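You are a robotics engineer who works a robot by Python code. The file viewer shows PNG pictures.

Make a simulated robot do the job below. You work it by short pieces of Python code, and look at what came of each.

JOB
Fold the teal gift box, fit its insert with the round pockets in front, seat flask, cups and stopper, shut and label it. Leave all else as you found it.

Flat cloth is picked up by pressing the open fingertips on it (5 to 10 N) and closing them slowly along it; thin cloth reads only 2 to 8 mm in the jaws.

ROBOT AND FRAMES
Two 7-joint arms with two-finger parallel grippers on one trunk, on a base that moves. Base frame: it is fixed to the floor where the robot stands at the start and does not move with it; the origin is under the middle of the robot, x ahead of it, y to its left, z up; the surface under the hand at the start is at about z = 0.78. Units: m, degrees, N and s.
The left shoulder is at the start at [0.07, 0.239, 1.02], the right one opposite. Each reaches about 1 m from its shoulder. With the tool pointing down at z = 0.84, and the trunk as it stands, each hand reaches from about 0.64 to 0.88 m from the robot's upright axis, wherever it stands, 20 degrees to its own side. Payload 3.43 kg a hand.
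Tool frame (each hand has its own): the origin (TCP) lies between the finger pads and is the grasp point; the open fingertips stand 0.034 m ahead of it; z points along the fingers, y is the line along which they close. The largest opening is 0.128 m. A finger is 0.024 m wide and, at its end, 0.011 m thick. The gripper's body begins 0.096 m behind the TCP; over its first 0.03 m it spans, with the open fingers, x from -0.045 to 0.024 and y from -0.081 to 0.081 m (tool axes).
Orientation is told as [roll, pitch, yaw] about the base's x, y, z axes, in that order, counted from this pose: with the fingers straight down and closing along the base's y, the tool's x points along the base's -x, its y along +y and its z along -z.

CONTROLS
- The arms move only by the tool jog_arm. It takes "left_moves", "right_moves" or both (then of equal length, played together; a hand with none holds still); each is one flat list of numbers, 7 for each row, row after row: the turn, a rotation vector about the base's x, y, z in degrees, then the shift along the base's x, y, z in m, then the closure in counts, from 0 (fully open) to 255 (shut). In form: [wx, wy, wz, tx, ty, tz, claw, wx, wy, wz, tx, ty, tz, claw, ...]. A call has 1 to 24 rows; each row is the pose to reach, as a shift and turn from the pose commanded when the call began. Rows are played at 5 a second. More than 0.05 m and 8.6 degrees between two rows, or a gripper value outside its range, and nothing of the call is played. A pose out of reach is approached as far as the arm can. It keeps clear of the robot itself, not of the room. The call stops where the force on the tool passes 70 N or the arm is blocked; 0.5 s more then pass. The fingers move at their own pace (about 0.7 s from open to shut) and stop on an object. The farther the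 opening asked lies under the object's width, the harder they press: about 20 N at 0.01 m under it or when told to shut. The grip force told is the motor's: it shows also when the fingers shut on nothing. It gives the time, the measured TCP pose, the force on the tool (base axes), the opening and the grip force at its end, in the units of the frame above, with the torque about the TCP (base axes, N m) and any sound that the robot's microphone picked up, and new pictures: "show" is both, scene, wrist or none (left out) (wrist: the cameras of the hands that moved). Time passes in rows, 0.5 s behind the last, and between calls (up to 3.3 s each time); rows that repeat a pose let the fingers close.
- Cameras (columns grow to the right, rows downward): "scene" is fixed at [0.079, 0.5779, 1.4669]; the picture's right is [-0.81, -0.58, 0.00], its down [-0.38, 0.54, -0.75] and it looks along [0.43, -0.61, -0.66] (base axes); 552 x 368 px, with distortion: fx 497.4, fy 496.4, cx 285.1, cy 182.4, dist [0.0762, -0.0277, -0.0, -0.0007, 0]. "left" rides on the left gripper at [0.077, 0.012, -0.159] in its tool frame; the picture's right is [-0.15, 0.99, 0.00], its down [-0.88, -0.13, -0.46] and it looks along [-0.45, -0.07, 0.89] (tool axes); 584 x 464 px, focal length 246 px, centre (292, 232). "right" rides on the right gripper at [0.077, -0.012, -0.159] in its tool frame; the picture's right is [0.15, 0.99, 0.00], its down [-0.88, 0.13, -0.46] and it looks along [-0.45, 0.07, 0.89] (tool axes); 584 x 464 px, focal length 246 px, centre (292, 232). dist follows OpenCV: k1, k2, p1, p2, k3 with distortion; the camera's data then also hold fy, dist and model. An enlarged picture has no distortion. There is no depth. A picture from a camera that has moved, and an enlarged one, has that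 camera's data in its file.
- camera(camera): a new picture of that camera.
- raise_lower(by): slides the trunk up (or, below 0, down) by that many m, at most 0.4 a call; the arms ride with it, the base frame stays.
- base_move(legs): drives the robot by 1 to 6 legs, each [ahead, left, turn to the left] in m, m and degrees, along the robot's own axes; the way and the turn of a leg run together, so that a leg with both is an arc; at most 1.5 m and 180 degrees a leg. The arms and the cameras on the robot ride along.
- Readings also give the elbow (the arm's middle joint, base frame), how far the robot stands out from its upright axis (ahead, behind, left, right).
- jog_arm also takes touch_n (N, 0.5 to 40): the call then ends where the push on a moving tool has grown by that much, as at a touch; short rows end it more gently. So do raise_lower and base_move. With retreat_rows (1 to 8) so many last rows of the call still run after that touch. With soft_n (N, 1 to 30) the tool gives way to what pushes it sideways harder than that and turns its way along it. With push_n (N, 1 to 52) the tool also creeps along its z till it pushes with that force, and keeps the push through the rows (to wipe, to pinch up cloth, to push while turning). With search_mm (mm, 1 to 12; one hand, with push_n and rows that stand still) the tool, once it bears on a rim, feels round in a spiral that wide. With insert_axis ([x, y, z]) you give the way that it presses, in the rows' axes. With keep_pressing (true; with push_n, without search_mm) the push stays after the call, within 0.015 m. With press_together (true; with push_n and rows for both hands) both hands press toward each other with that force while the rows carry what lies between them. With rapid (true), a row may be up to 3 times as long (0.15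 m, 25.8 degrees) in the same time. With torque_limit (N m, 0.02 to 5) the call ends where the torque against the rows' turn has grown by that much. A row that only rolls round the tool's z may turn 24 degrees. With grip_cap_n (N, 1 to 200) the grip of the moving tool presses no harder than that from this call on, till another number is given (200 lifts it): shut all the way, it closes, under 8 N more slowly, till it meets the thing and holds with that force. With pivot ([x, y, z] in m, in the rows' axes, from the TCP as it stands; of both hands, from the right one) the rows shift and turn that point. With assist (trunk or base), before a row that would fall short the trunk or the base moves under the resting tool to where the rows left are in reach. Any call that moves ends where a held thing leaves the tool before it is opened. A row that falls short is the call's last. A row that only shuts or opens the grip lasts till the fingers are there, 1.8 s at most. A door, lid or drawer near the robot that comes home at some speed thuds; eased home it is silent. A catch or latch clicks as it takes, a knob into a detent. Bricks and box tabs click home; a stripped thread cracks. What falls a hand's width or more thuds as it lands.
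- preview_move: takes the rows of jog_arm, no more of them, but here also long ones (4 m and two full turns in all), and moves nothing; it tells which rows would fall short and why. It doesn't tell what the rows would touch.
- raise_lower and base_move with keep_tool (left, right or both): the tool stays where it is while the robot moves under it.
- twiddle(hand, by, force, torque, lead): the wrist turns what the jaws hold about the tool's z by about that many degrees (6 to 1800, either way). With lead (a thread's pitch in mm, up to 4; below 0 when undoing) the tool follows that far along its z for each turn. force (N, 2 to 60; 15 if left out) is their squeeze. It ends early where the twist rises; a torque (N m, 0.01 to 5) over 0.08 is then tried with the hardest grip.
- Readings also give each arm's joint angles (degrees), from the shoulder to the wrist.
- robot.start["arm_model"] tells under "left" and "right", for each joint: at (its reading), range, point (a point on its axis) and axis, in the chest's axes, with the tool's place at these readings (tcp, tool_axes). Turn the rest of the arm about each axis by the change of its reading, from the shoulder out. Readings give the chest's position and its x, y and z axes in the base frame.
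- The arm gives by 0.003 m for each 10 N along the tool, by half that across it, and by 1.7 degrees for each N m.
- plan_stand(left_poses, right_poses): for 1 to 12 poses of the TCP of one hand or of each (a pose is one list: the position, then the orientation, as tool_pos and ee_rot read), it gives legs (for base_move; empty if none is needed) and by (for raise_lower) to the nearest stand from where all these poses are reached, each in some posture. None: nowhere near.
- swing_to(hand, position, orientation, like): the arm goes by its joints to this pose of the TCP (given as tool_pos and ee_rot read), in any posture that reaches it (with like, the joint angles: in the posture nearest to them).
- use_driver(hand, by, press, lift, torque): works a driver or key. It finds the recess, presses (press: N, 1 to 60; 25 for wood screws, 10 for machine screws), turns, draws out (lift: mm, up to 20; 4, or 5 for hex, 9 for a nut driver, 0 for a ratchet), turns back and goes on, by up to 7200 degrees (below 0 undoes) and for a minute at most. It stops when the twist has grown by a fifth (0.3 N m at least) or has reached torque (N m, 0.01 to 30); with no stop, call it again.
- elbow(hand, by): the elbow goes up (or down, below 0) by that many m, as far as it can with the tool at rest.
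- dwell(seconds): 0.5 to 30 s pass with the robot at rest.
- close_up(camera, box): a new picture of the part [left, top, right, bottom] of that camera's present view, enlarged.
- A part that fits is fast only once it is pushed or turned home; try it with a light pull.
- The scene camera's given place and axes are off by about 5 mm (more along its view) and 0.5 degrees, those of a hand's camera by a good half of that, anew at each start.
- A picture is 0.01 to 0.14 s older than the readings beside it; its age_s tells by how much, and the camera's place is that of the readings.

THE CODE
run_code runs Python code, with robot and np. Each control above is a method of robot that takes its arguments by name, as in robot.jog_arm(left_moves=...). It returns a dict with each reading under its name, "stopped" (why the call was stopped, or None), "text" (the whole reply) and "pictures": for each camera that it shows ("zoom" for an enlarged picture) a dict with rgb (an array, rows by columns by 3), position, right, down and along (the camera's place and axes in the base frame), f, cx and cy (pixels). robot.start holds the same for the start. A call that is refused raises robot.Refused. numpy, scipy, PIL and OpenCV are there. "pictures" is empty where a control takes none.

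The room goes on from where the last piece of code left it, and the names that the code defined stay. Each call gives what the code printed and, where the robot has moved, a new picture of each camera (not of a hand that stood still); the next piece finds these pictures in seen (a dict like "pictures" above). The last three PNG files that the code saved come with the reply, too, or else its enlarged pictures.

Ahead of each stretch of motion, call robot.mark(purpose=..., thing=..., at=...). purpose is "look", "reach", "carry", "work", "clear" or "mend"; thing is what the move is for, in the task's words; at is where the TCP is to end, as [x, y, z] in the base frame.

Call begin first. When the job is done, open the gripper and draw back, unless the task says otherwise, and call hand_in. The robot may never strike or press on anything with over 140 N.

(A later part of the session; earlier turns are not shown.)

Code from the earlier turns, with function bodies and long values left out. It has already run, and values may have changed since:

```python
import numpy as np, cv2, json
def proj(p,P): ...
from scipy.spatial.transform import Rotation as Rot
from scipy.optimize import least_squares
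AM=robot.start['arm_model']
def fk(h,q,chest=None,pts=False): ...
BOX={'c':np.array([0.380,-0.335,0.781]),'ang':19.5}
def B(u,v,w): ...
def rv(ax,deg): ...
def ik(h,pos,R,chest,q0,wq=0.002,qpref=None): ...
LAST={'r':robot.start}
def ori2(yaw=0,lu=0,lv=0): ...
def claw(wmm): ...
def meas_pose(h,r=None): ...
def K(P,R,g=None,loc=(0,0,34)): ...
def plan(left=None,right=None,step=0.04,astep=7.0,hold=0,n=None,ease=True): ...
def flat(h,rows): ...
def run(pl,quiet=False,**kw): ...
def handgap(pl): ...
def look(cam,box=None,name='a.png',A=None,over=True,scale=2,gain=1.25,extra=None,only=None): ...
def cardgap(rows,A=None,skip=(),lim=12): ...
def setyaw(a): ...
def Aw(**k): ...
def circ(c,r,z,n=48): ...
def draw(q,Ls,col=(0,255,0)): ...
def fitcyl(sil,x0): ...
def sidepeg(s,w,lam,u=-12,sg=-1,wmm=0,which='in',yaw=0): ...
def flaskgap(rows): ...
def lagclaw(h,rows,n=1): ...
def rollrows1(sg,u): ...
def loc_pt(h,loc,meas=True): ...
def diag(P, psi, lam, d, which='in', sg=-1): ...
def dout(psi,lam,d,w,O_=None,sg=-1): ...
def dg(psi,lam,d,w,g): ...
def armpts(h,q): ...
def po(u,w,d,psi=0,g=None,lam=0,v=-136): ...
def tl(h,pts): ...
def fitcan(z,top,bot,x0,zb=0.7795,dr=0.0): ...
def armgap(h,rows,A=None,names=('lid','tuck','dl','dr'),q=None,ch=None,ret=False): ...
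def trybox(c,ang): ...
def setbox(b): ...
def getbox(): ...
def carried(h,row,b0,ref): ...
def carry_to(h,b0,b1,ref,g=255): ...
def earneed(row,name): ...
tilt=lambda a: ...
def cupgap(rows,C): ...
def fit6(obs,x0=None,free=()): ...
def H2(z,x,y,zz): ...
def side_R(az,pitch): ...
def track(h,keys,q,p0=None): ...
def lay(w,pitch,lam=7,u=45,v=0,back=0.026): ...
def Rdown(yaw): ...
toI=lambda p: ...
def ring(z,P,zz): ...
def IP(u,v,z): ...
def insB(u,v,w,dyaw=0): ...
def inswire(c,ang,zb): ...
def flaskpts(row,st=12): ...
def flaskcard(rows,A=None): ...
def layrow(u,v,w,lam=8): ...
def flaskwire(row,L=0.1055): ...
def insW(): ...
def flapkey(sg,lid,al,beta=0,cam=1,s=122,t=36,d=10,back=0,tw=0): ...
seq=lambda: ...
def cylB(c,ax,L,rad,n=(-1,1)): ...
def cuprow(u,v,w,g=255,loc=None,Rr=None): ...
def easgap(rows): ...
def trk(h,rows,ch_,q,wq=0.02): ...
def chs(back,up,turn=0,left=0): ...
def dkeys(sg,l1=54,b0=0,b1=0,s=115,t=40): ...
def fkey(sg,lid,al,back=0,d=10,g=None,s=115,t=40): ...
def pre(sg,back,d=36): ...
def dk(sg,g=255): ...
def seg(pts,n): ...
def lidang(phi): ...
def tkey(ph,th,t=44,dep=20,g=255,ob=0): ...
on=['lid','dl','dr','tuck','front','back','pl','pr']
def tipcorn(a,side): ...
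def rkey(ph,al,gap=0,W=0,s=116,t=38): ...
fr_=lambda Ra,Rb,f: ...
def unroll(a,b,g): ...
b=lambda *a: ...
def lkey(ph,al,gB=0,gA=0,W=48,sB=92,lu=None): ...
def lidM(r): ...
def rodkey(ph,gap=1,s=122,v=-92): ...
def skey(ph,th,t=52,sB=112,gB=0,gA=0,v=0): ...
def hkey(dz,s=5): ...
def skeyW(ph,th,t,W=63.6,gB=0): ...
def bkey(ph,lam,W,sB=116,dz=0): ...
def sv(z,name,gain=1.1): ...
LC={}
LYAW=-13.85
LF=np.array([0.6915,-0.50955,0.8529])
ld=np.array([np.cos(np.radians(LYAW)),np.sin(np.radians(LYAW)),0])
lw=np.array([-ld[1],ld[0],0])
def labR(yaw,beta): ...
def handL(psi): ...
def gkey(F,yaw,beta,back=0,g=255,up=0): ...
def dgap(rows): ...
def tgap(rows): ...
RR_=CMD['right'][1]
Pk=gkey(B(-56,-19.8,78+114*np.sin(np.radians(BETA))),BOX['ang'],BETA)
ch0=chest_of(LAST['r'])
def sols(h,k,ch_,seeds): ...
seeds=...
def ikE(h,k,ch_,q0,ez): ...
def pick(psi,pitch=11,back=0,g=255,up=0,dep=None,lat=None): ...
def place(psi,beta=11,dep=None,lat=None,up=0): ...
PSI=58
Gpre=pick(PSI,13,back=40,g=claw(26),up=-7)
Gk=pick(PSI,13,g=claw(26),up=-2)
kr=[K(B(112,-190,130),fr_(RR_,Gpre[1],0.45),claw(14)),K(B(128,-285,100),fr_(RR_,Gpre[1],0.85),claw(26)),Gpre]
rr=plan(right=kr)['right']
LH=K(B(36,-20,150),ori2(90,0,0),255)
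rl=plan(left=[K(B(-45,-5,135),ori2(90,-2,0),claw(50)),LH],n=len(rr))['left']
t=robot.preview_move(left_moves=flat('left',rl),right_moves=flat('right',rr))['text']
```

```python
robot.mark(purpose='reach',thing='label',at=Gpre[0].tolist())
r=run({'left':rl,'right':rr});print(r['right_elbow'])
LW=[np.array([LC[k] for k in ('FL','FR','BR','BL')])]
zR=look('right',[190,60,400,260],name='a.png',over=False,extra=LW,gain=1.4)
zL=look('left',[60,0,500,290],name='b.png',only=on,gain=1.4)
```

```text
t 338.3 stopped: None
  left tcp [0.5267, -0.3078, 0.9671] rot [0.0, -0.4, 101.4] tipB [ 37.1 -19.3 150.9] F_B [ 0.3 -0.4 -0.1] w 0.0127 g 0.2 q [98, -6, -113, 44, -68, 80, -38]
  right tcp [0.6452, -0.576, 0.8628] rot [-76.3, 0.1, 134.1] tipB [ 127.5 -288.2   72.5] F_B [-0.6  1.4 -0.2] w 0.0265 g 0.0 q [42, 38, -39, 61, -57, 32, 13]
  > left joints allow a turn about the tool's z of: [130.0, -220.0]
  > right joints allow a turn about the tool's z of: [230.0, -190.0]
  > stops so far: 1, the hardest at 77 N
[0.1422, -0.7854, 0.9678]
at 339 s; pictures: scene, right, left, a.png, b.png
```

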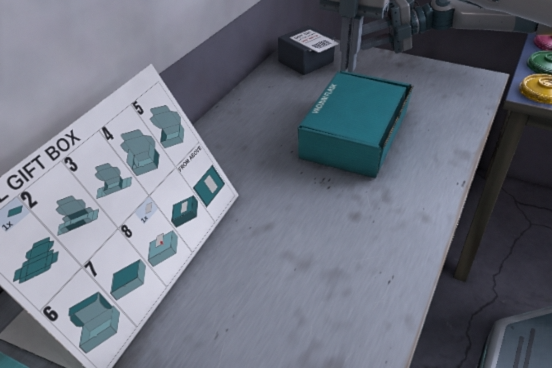

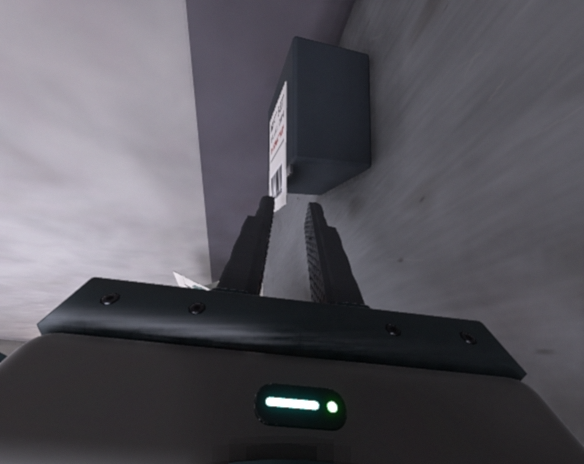

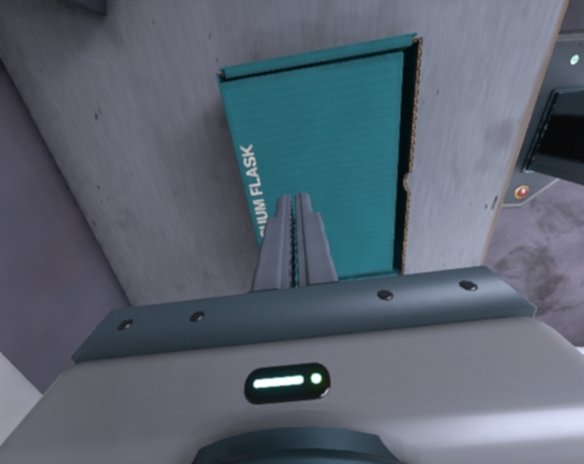

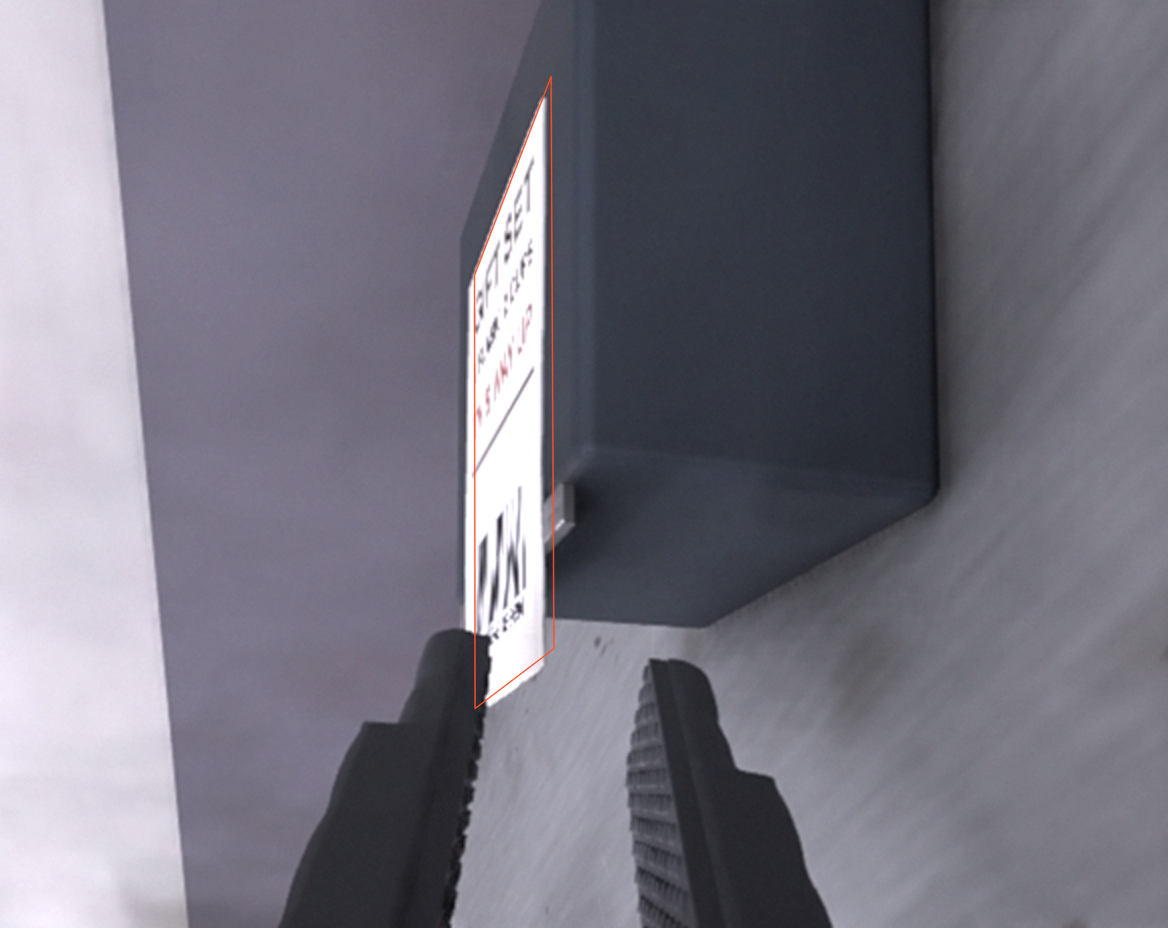

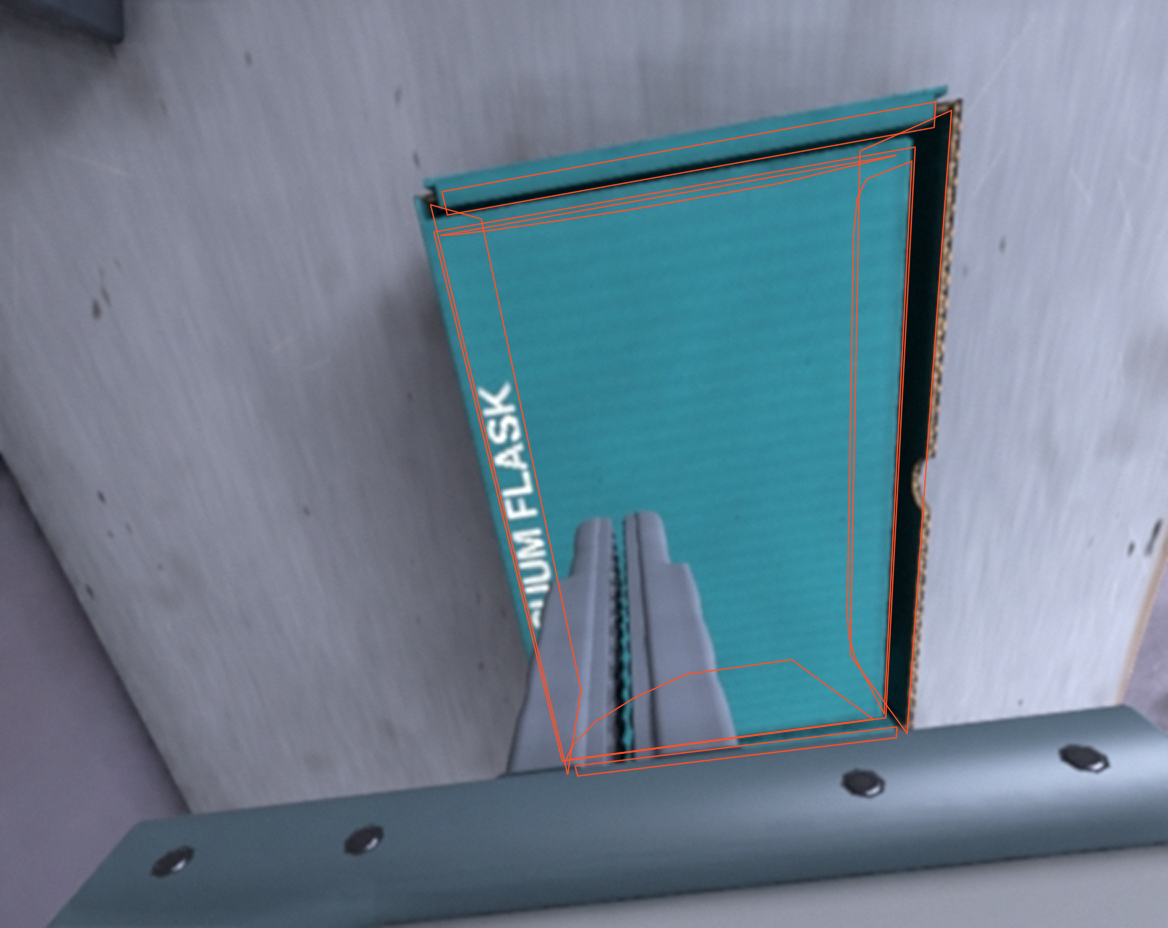

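```python
z=look('right',(150,120,450,360),'a.png',over=False,extra=[np.array([LC[k] for k in ('FL','FR','BR','BL')])])
z2=look('scene',None,'b.png',over=False)
z3=look('left',None,'c.png',over=True,scale=2)
```

```text
at 339 s; pictures: a.png, b.png, c.png
```

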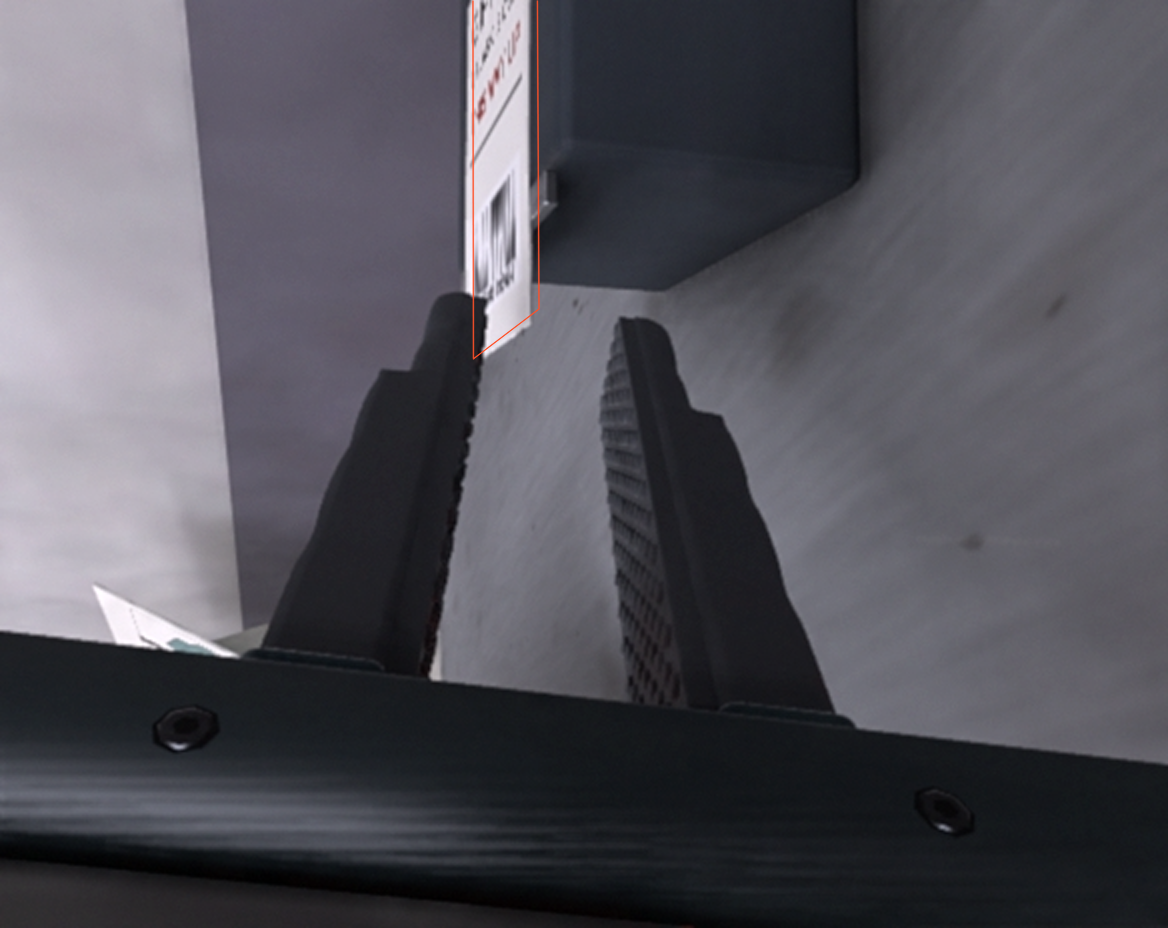

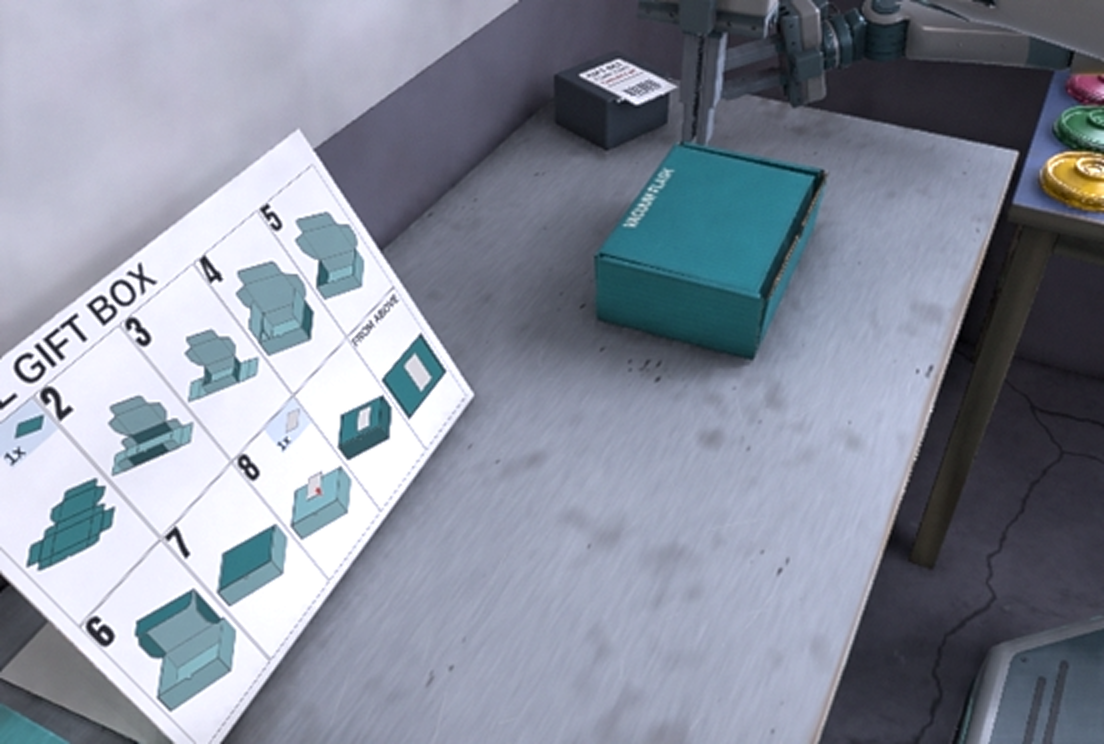

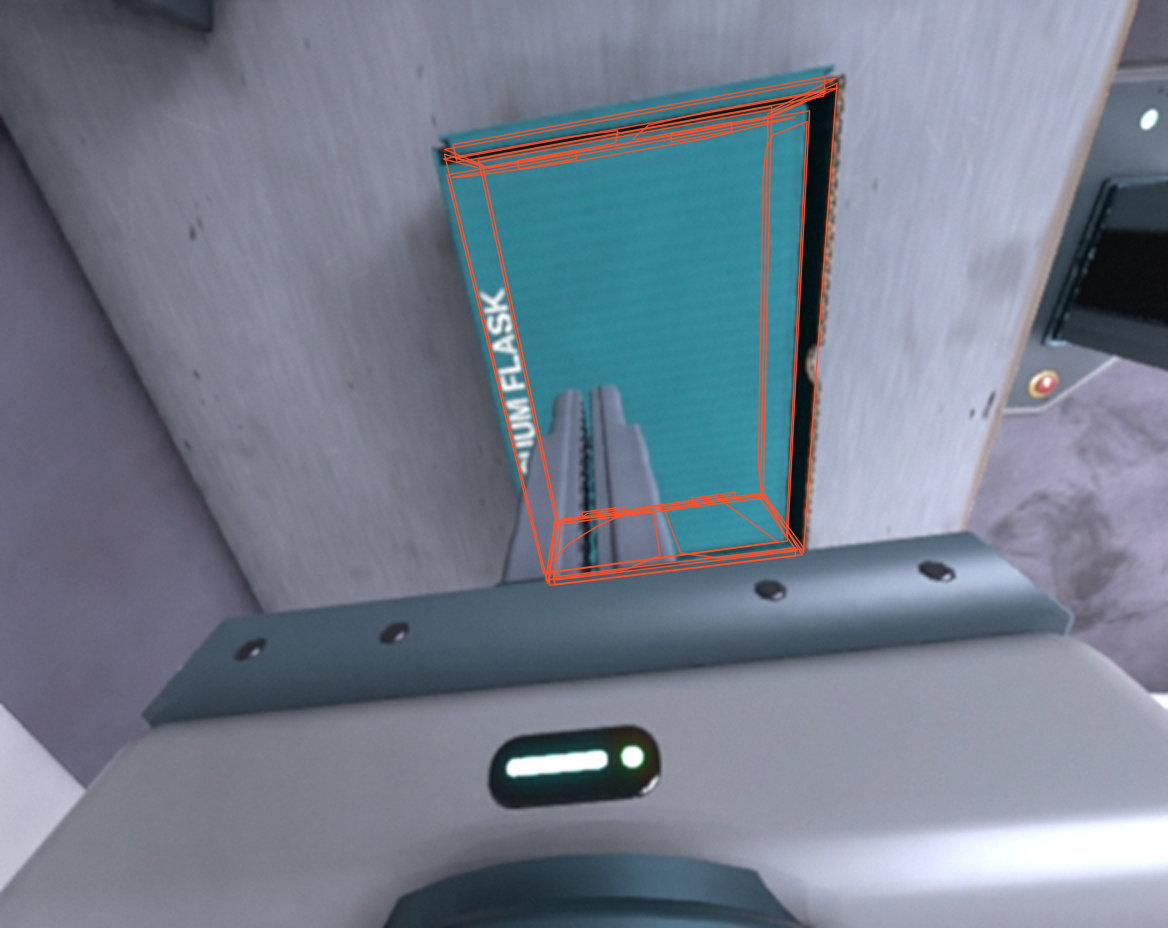

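```python
Gk=pick(58,13,g=claw(26),up=-0.5,dep=9,lat=-15)
pl=plan(right=[Gk],step=0.012,n=5)
print(dgap(pl['right']),tgap(pl['right']))
robot.mark(purpose='reach',thing='label',at=[float(x) for x in Gk[0]])
r=run(pl,touch_n=4)
z=look('right',(150,120,450,360),'a.png',over=False,extra=[np.array([LC[k] for k in ('FL','FR','BR','BL')])])
z2=look('scene',(260,10,400,100),'b.png',over=False,extra=[np.array([LC[k] for k in ('FL','FR','BR','BL')])])
```

```text
[24, 20, 17, 13, 13] [25, 25, 24, 24, 23]
t 340.8 stopped: None
  left tcp [0.5263, -0.3081, 0.9674] rot [0.0, -0.1, 101.4] tipB [ 36.7 -19.7 151.2] F_B [ 0.6  0.3 -0.4] w 0.0 g 15.1 q [98, -5, -113, 44, -68, 80, -38]
  right tcp [0.6722, -0.5481, 0.8597] rot [-76.3, 0.1, 134.1] tipB [ 159.6 -266.3   69.4] F_B [0.4 0.2 0.3] w 0.0265 g 0.0 q [46, 33, -39, 54, -58, 33, 11]
  > right joints allow a turn about the tool's z of: [220.0, -180.0]
  > stops so far: 1, the hardest at 77 N
at 341 s; pictures: scene, right, a.png, b.png
```

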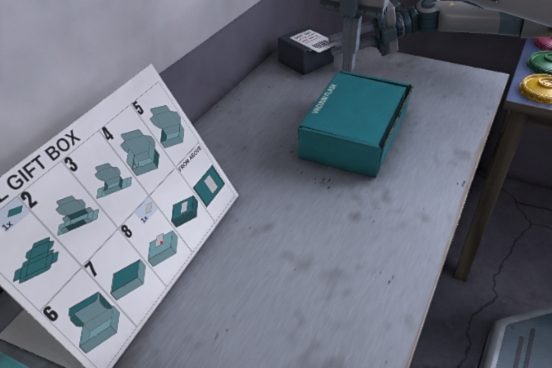

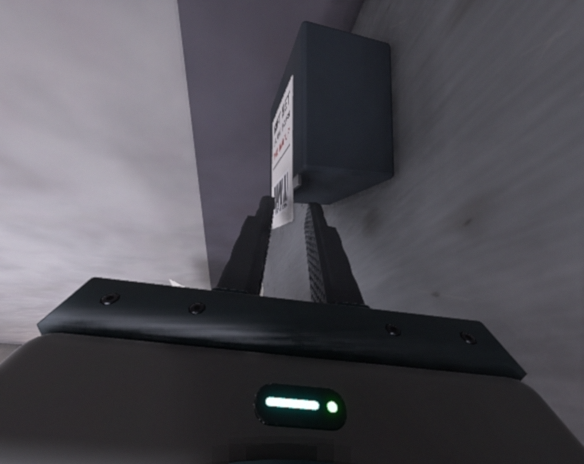

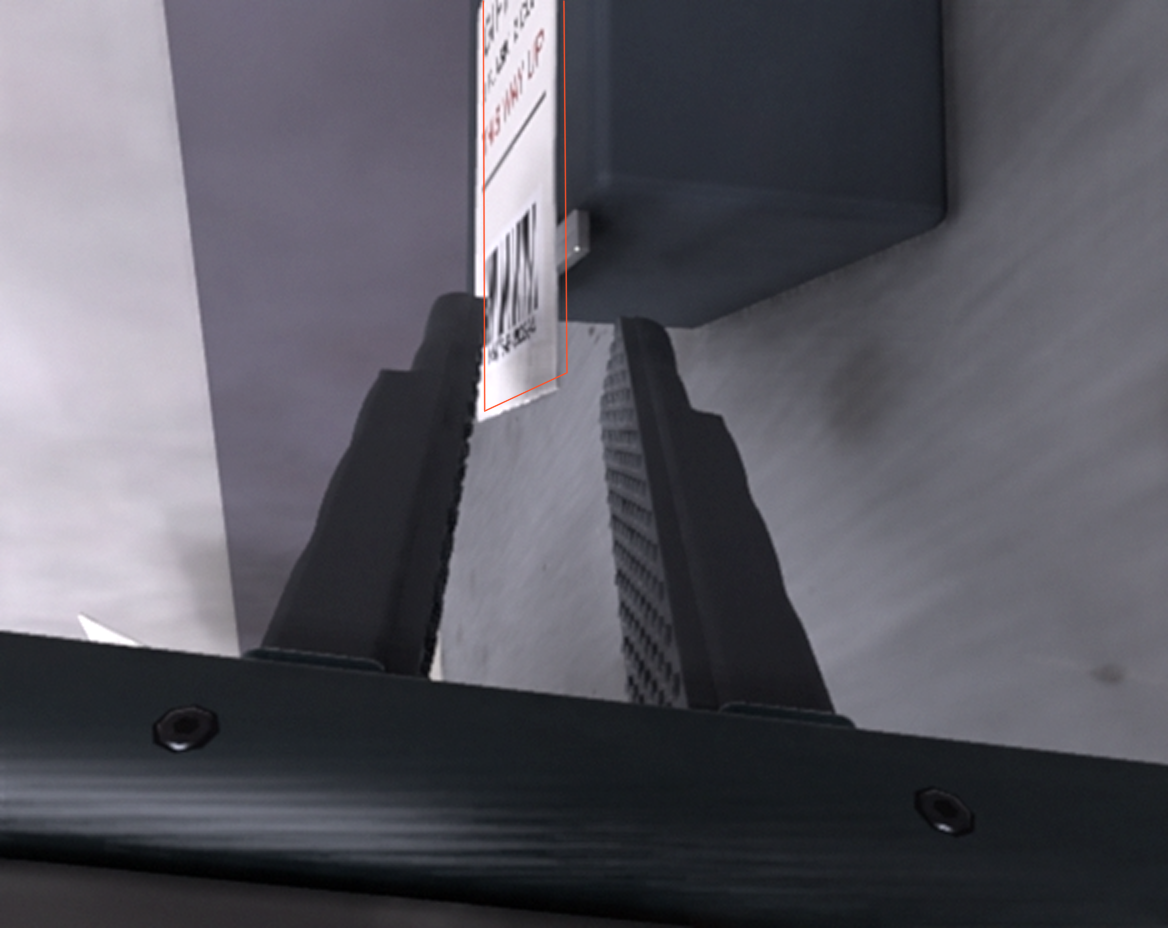

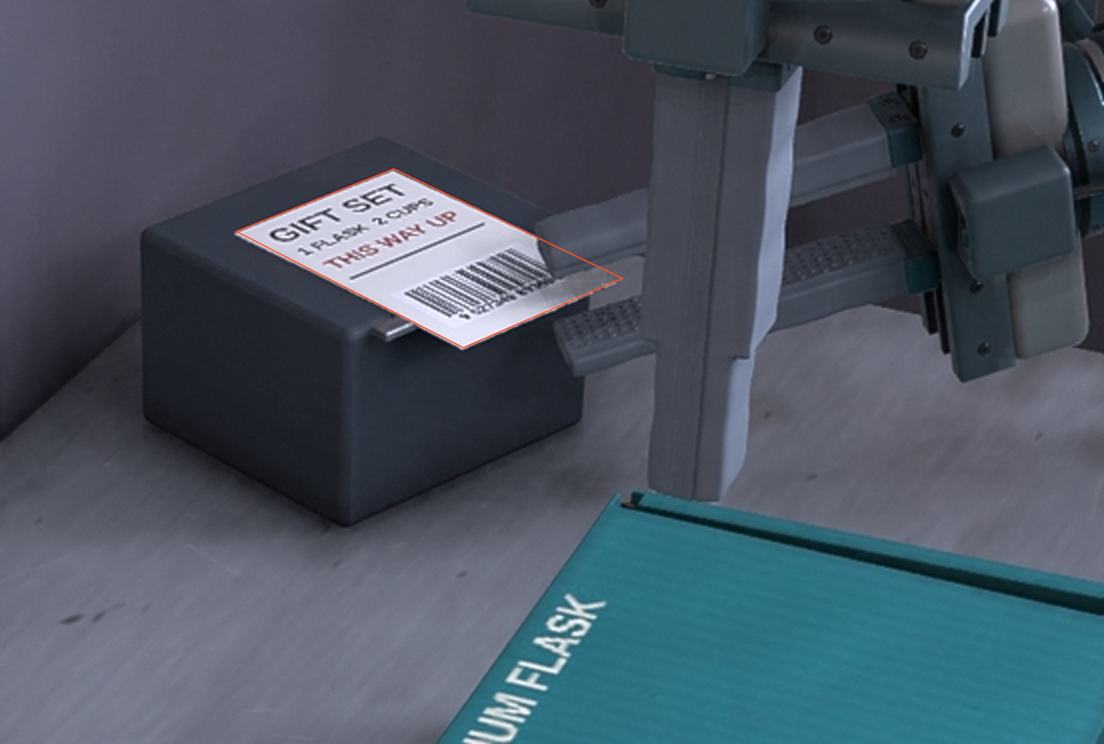

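```python
Gc=(Gk[0],Gk[1],255)
robot.mark(purpose='reach',thing='label',at=[float(x) for x in Gk[0]])
r=run({'right':[Gc]})
z=look('right',(150,120,450,360),'a.png',over=False)
z2=look('scene',(260,10,400,100),'b.png',over=False,extra=[np.array([LC[k] for k in ('FL','FR','BR','BL')])])
```

```text
t 341.6 stopped: None
  left tcp [0.5238, -0.31, 0.9669] rot [0.0, -0.1, 101.4] tipB [ 33.8 -21.1 150.7] F_B [ 1.  -0.2  0.4] w 0.0 g 15.2 q [98, -6, -113, 44, -68, 80, -38]
  right tcp [0.6723, -0.5481, 0.8642] rot [-77.4, 0.4, 134.0] tipB [ 159.8 -266.3   74.6] F_B [-1.6  1.   7.9] w 0.0009 g 19.9 q [46, 33, -38, 54, -57, 33, 10]
  > right joints allow a turn about the tool's z of: [220.0, -180.0]
  > stops so far: 1, the hardest at 77 N
at 342 s; pictures: scene, right, a.png, b.png
```

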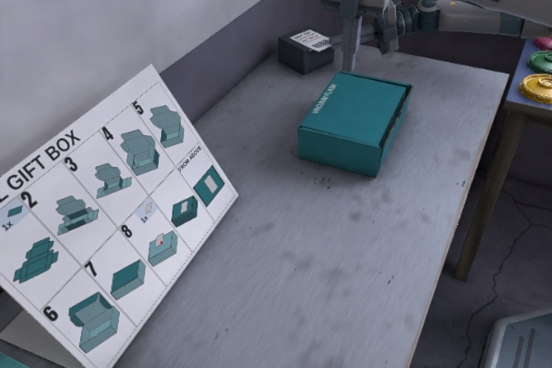

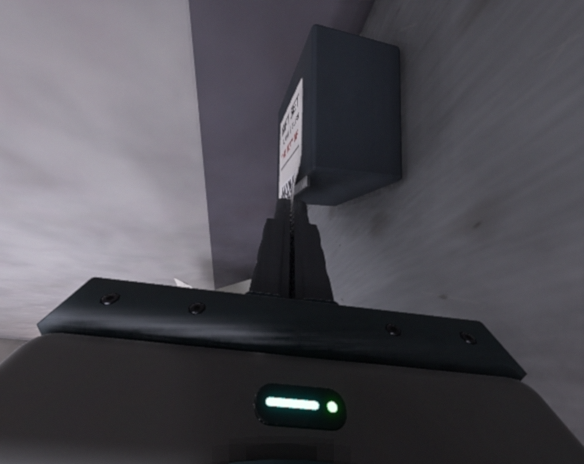

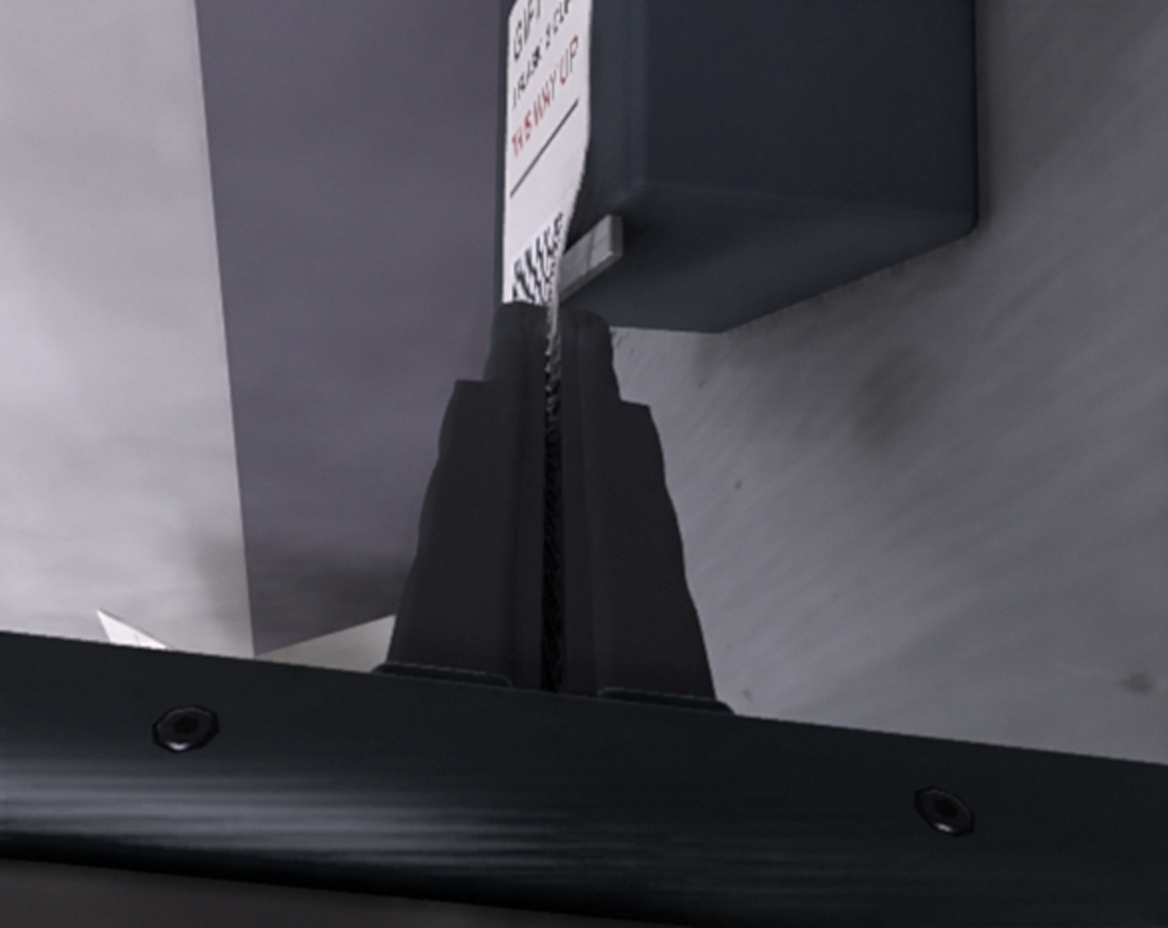

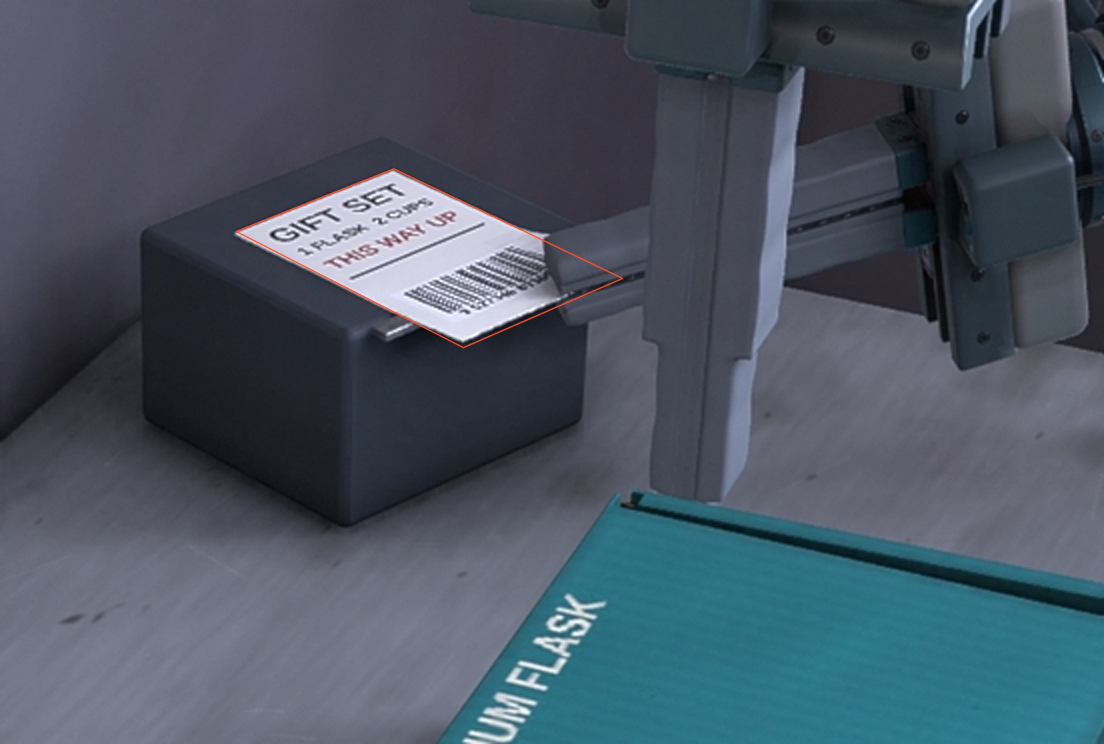

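```python
pR,RR_=meas_pose('right')
Rp=pick(58,9)[1]
tip0=Gk[0]+Gk[1][:,2]*0.034
Gp=K(tip0+np.array([0,0,0.045])+ld*0.003,Rp,255)
pl=plan(right=[Gp],step=0.01,n=6)
print(dgap(pl['right']),tgap(pl['right']))
robot.mark(purpose='work',thing='label',at=[float(x) for x in Gp[0]])
r=run(pl,touch_n=16)
z=look('right',(150,40,450,280),'a.png',over=False)
z2=look('scene',(260,0,400,100),'b.png',over=False,extra=[np.array([LC[k] for k in ('FL','FR','BR','BL')])])
```

```text
[6, 7, 14, 23, 30, 34] [27, 35, 42, 49, 55, 58]
t 343.9 stopped: None
  left tcp [0.5267, -0.3078, 0.9646] rot [0.0, -0.1, 101.4] tipB [ 37.1 -19.5 148.4] F_B [-0.1 -0.4  0.4] w 0.0 g 15.7 q [98, -5, -113, 44, -68, 80, -38]
  right tcp [0.6756, -0.5503, 0.9021] rot [-80.5, 0.0, 134.2] tipB [ 162.8 -268.8  114.3] F_B [-0.6 -0.1 -0.7] w 0.0002 g 18.8 q [46, 34, -38, 57, -56, 33, 12]
  > right joints allow a turn about the tool's z of: [220.0, -190.0]
  > stops so far: 1, the hardest at 77 N
at 344 s; pictures: scene, right, a.png, b.png
```

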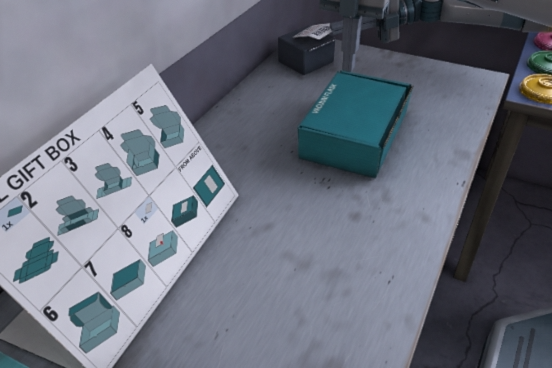

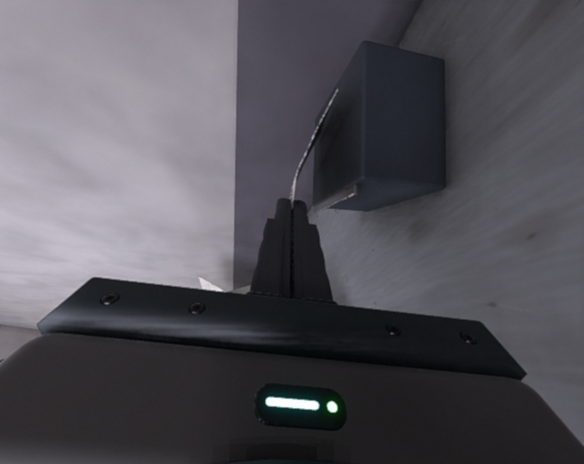

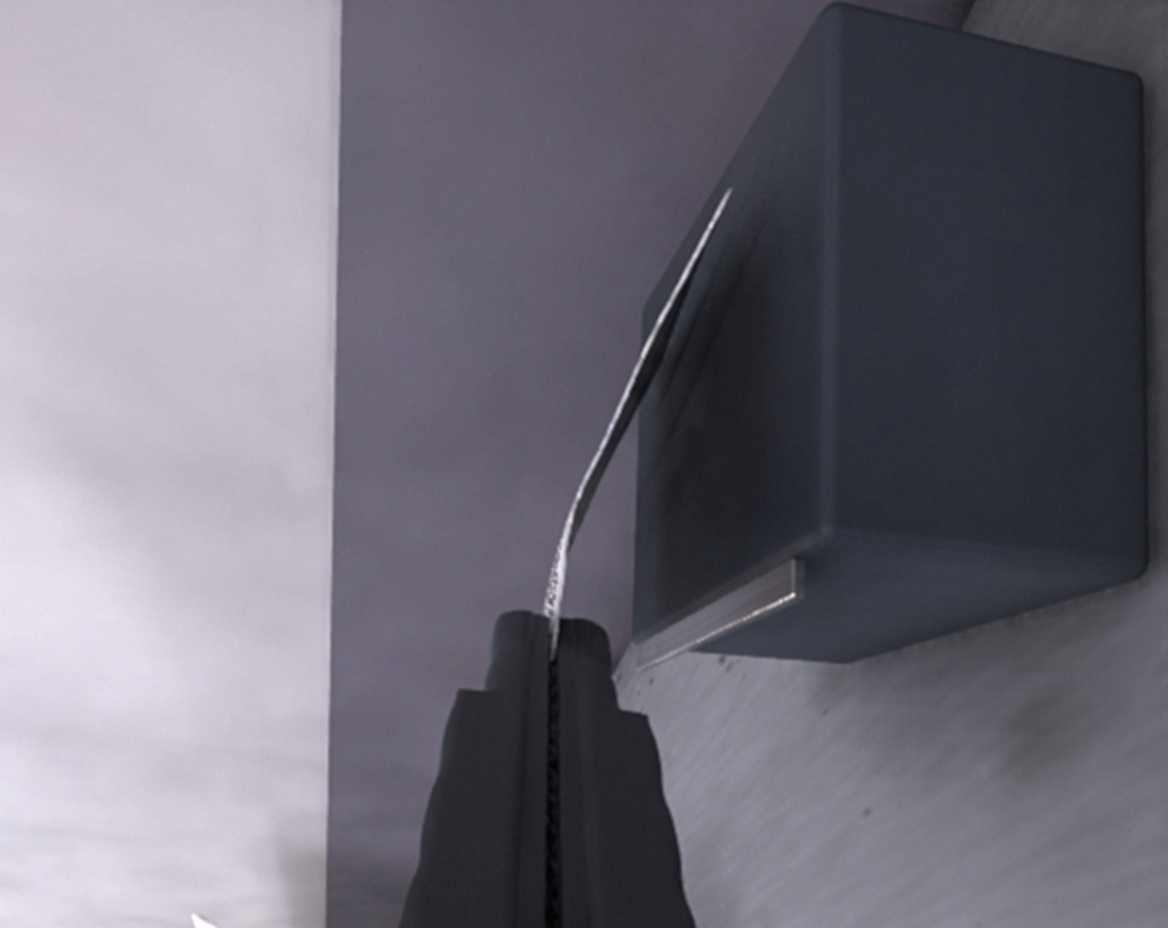

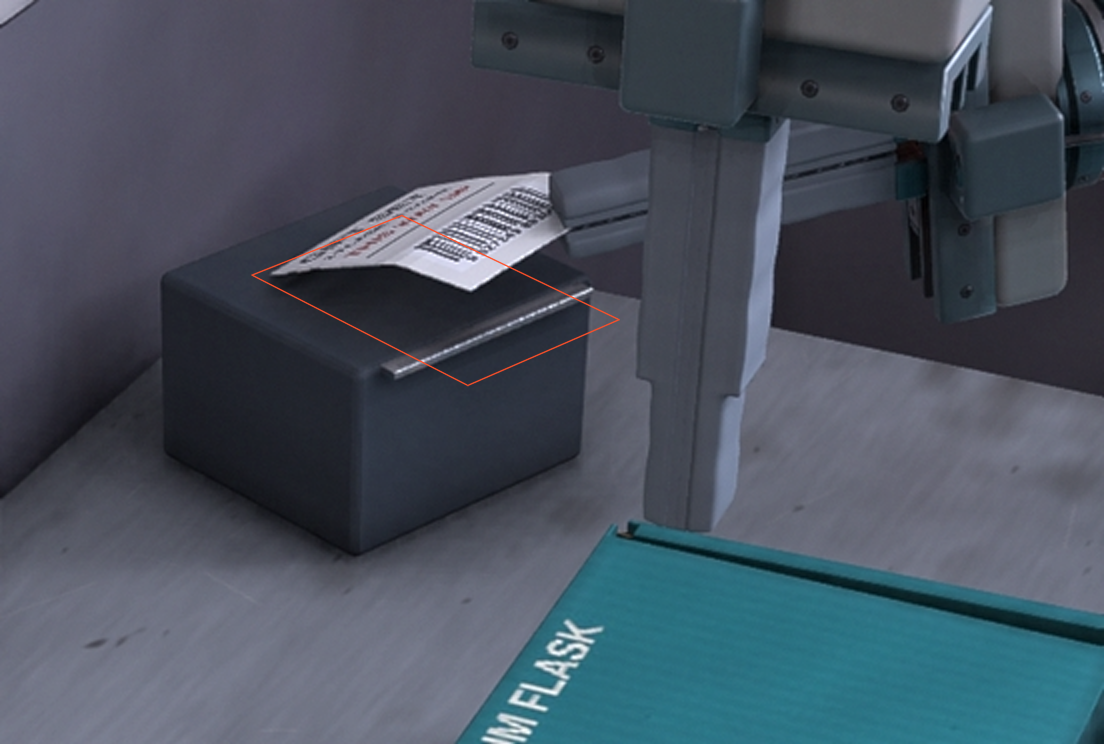

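```python
zs=look('scene',(285,10,345,50),'a.png',over=False,gain=1.2)
zr=look('right',(250,70,370,220),'b.png',over=False,gain=1.5)
print(zs['rgb'].shape,zr['rgb'].shape)
```

```text
(372, 552, 3) (464, 584, 3)
at 344 s; pictures: a.png, b.png
```

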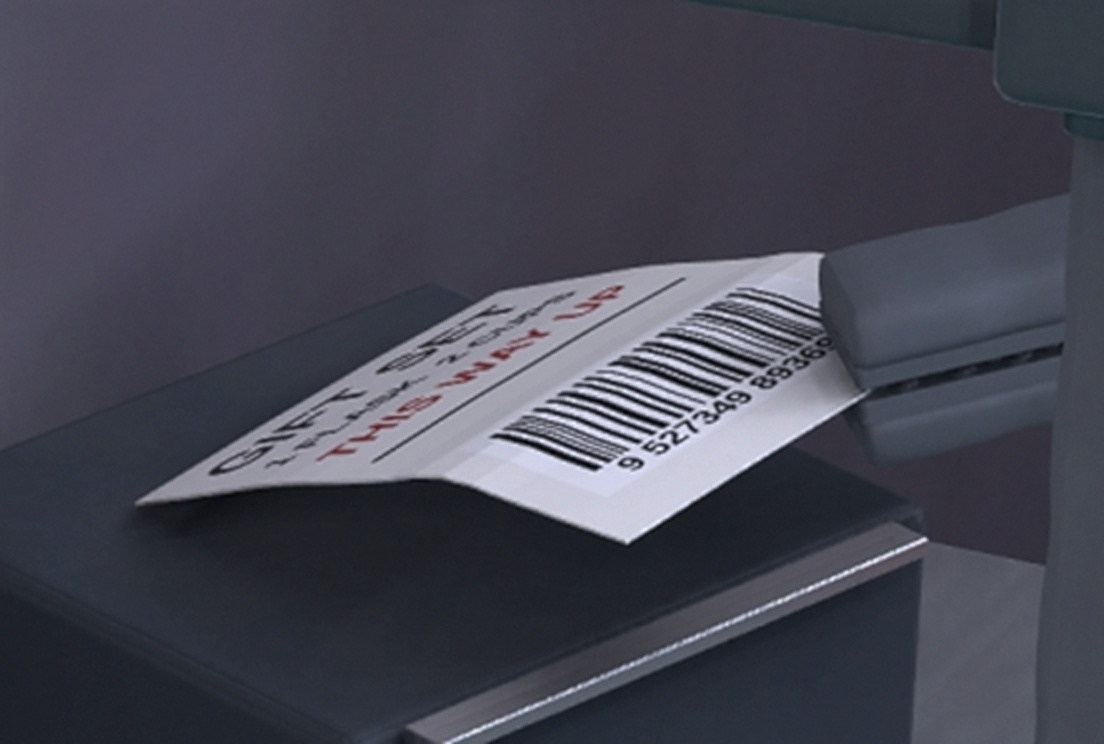

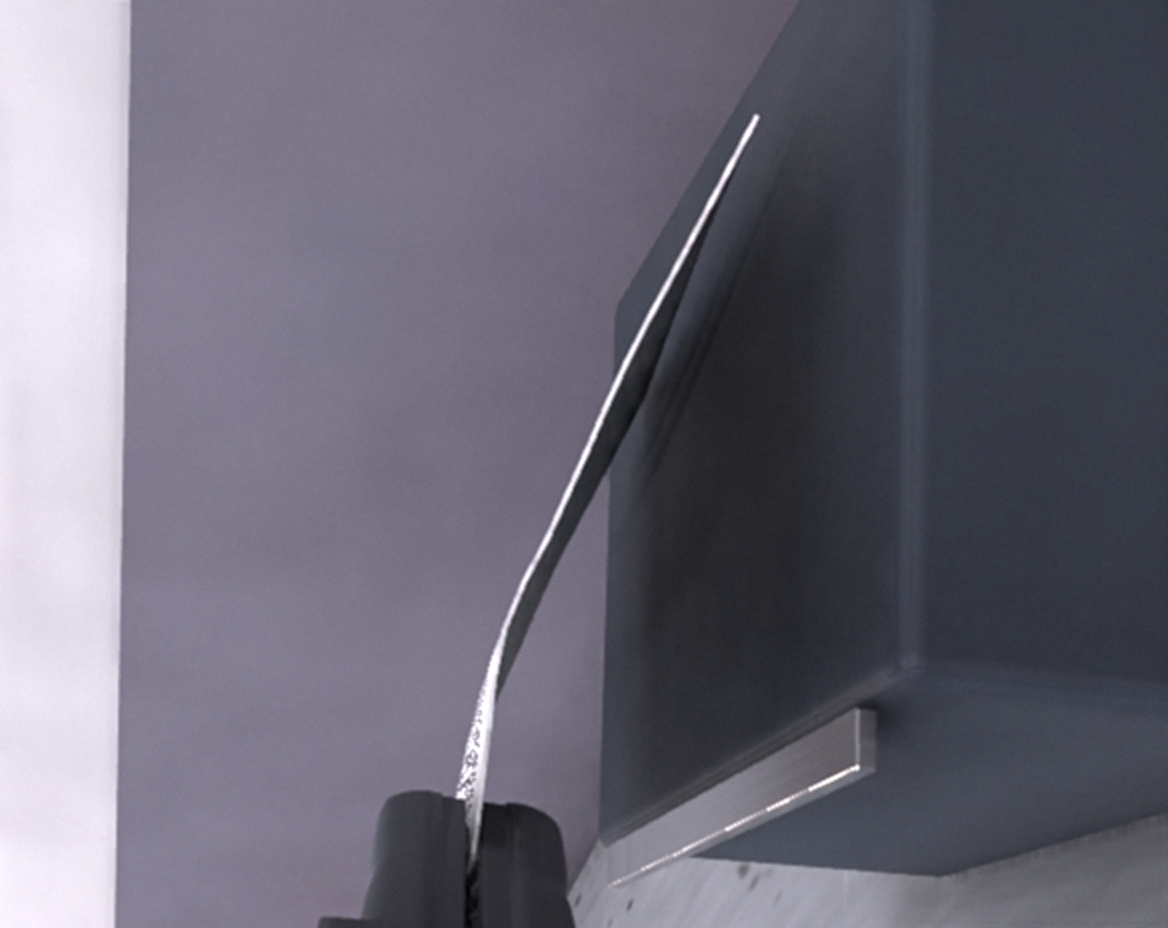

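```python
from scipy.spatial.transform import Rotation as Rot
def labpts(p,R,x,pts):
    # x: dep,lat,psi,h1,h2,roll,pitch,dz ; label frame: along, left, up with origin at front edge centre
    dep,lat,psi,h1,h2,ro,pi_,dz=x
    Rl=R@handL(psi).T@Rot.from_rotvec(np.radians([ro,pi_,0])).as_matrix()
    tip=p+R[:,2]*0.034
    out=[]
    for s,l in pts:
        q=np.array([min(s,38.),l,0.])
        a1=np.radians(h1);a2=np.radians(h1+h2)
        if s>38: q+=(min(s,76)-38)*np.array([np.cos(a1),0,-np.sin(a1)])
        if s>76: q+=(s-76)*np.array([np.cos(a2),0,-np.sin(a2)])
        out.append(tip+Rl@(q-np.array([dep,lat,-dz]))/1000)
    return np.array(out)
OUT=[(0,38),(38,38),(76,38),(114,38),(114,-38),(76,-38),(38,-38),(0,-38)]
def fitlab(obs,p,R,x0,wp=(0.02,0.02,0.02,0.002,0.002,0.3,0.3,0.5)):
    def f(x):
        o=[]
        for z,px,py,s,l,w in obs:
            uv,d=proj(z,labpts(p,R,x,[(s,l)])[0]);o+=list((uv-np.array([px,py])/z['scale'])*d/z['f']*1000*w)
        return np.r_[o,(x-x0)*np.array(wp)]
    r=least_squares(f,x0);print(r.x.round(1),r.fun[:2*len(obs)].round(1));return r.x
pR,RR_=meas_pose('right')
obs=[(zs,628,542,0,38,1),(zs,430,478,38,38,.5),(zs,280,485,76,38,.3),(zs,136,503,114,38,1),(zs,505,287,114,-38,.5),(zs,795,252,38,-38,.4),(zr,757,116,114,-38,1),(zr,505,630,38,-38,.4)]
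XL=fitlab(obs,pR,RR_,np.array([12,-17,58,20,5,0,0,0.]))
Q=labpts(pR,RR_,XL,OUT);print(Q.round(4))
look('scene',(285,10,345,50),'a.png',over=False,gain=1.2,extra=[Q]);look('right',(250,70,370,220),'b.png',over=False,gain=1.5,extra=[Q]);
```

```text
[ 12.2 -17.1  58.1  16.8   3.2  -0.8  -0.   -0.1] [-0.4  0.   0.7 -0.2  0.1 -0.1 -0.2  0.2 -0.5 -0.1  1.1 -0.3  0.1  0.
 -0.   0. ]
[[ 0.7005 -0.471   0.8889]
 [ 0.7372 -0.4803  0.8856]
 [ 0.771  -0.4906  0.8716]
 [ 0.8039 -0.501   0.8558]
 [ 0.7865 -0.5741  0.8674]
 [ 0.7536 -0.5636  0.8833]
 [ 0.7198 -0.5533  0.8973]
 [ 0.6831 -0.544   0.9006]]
at 344 s; pictures: a.png, b.png
```

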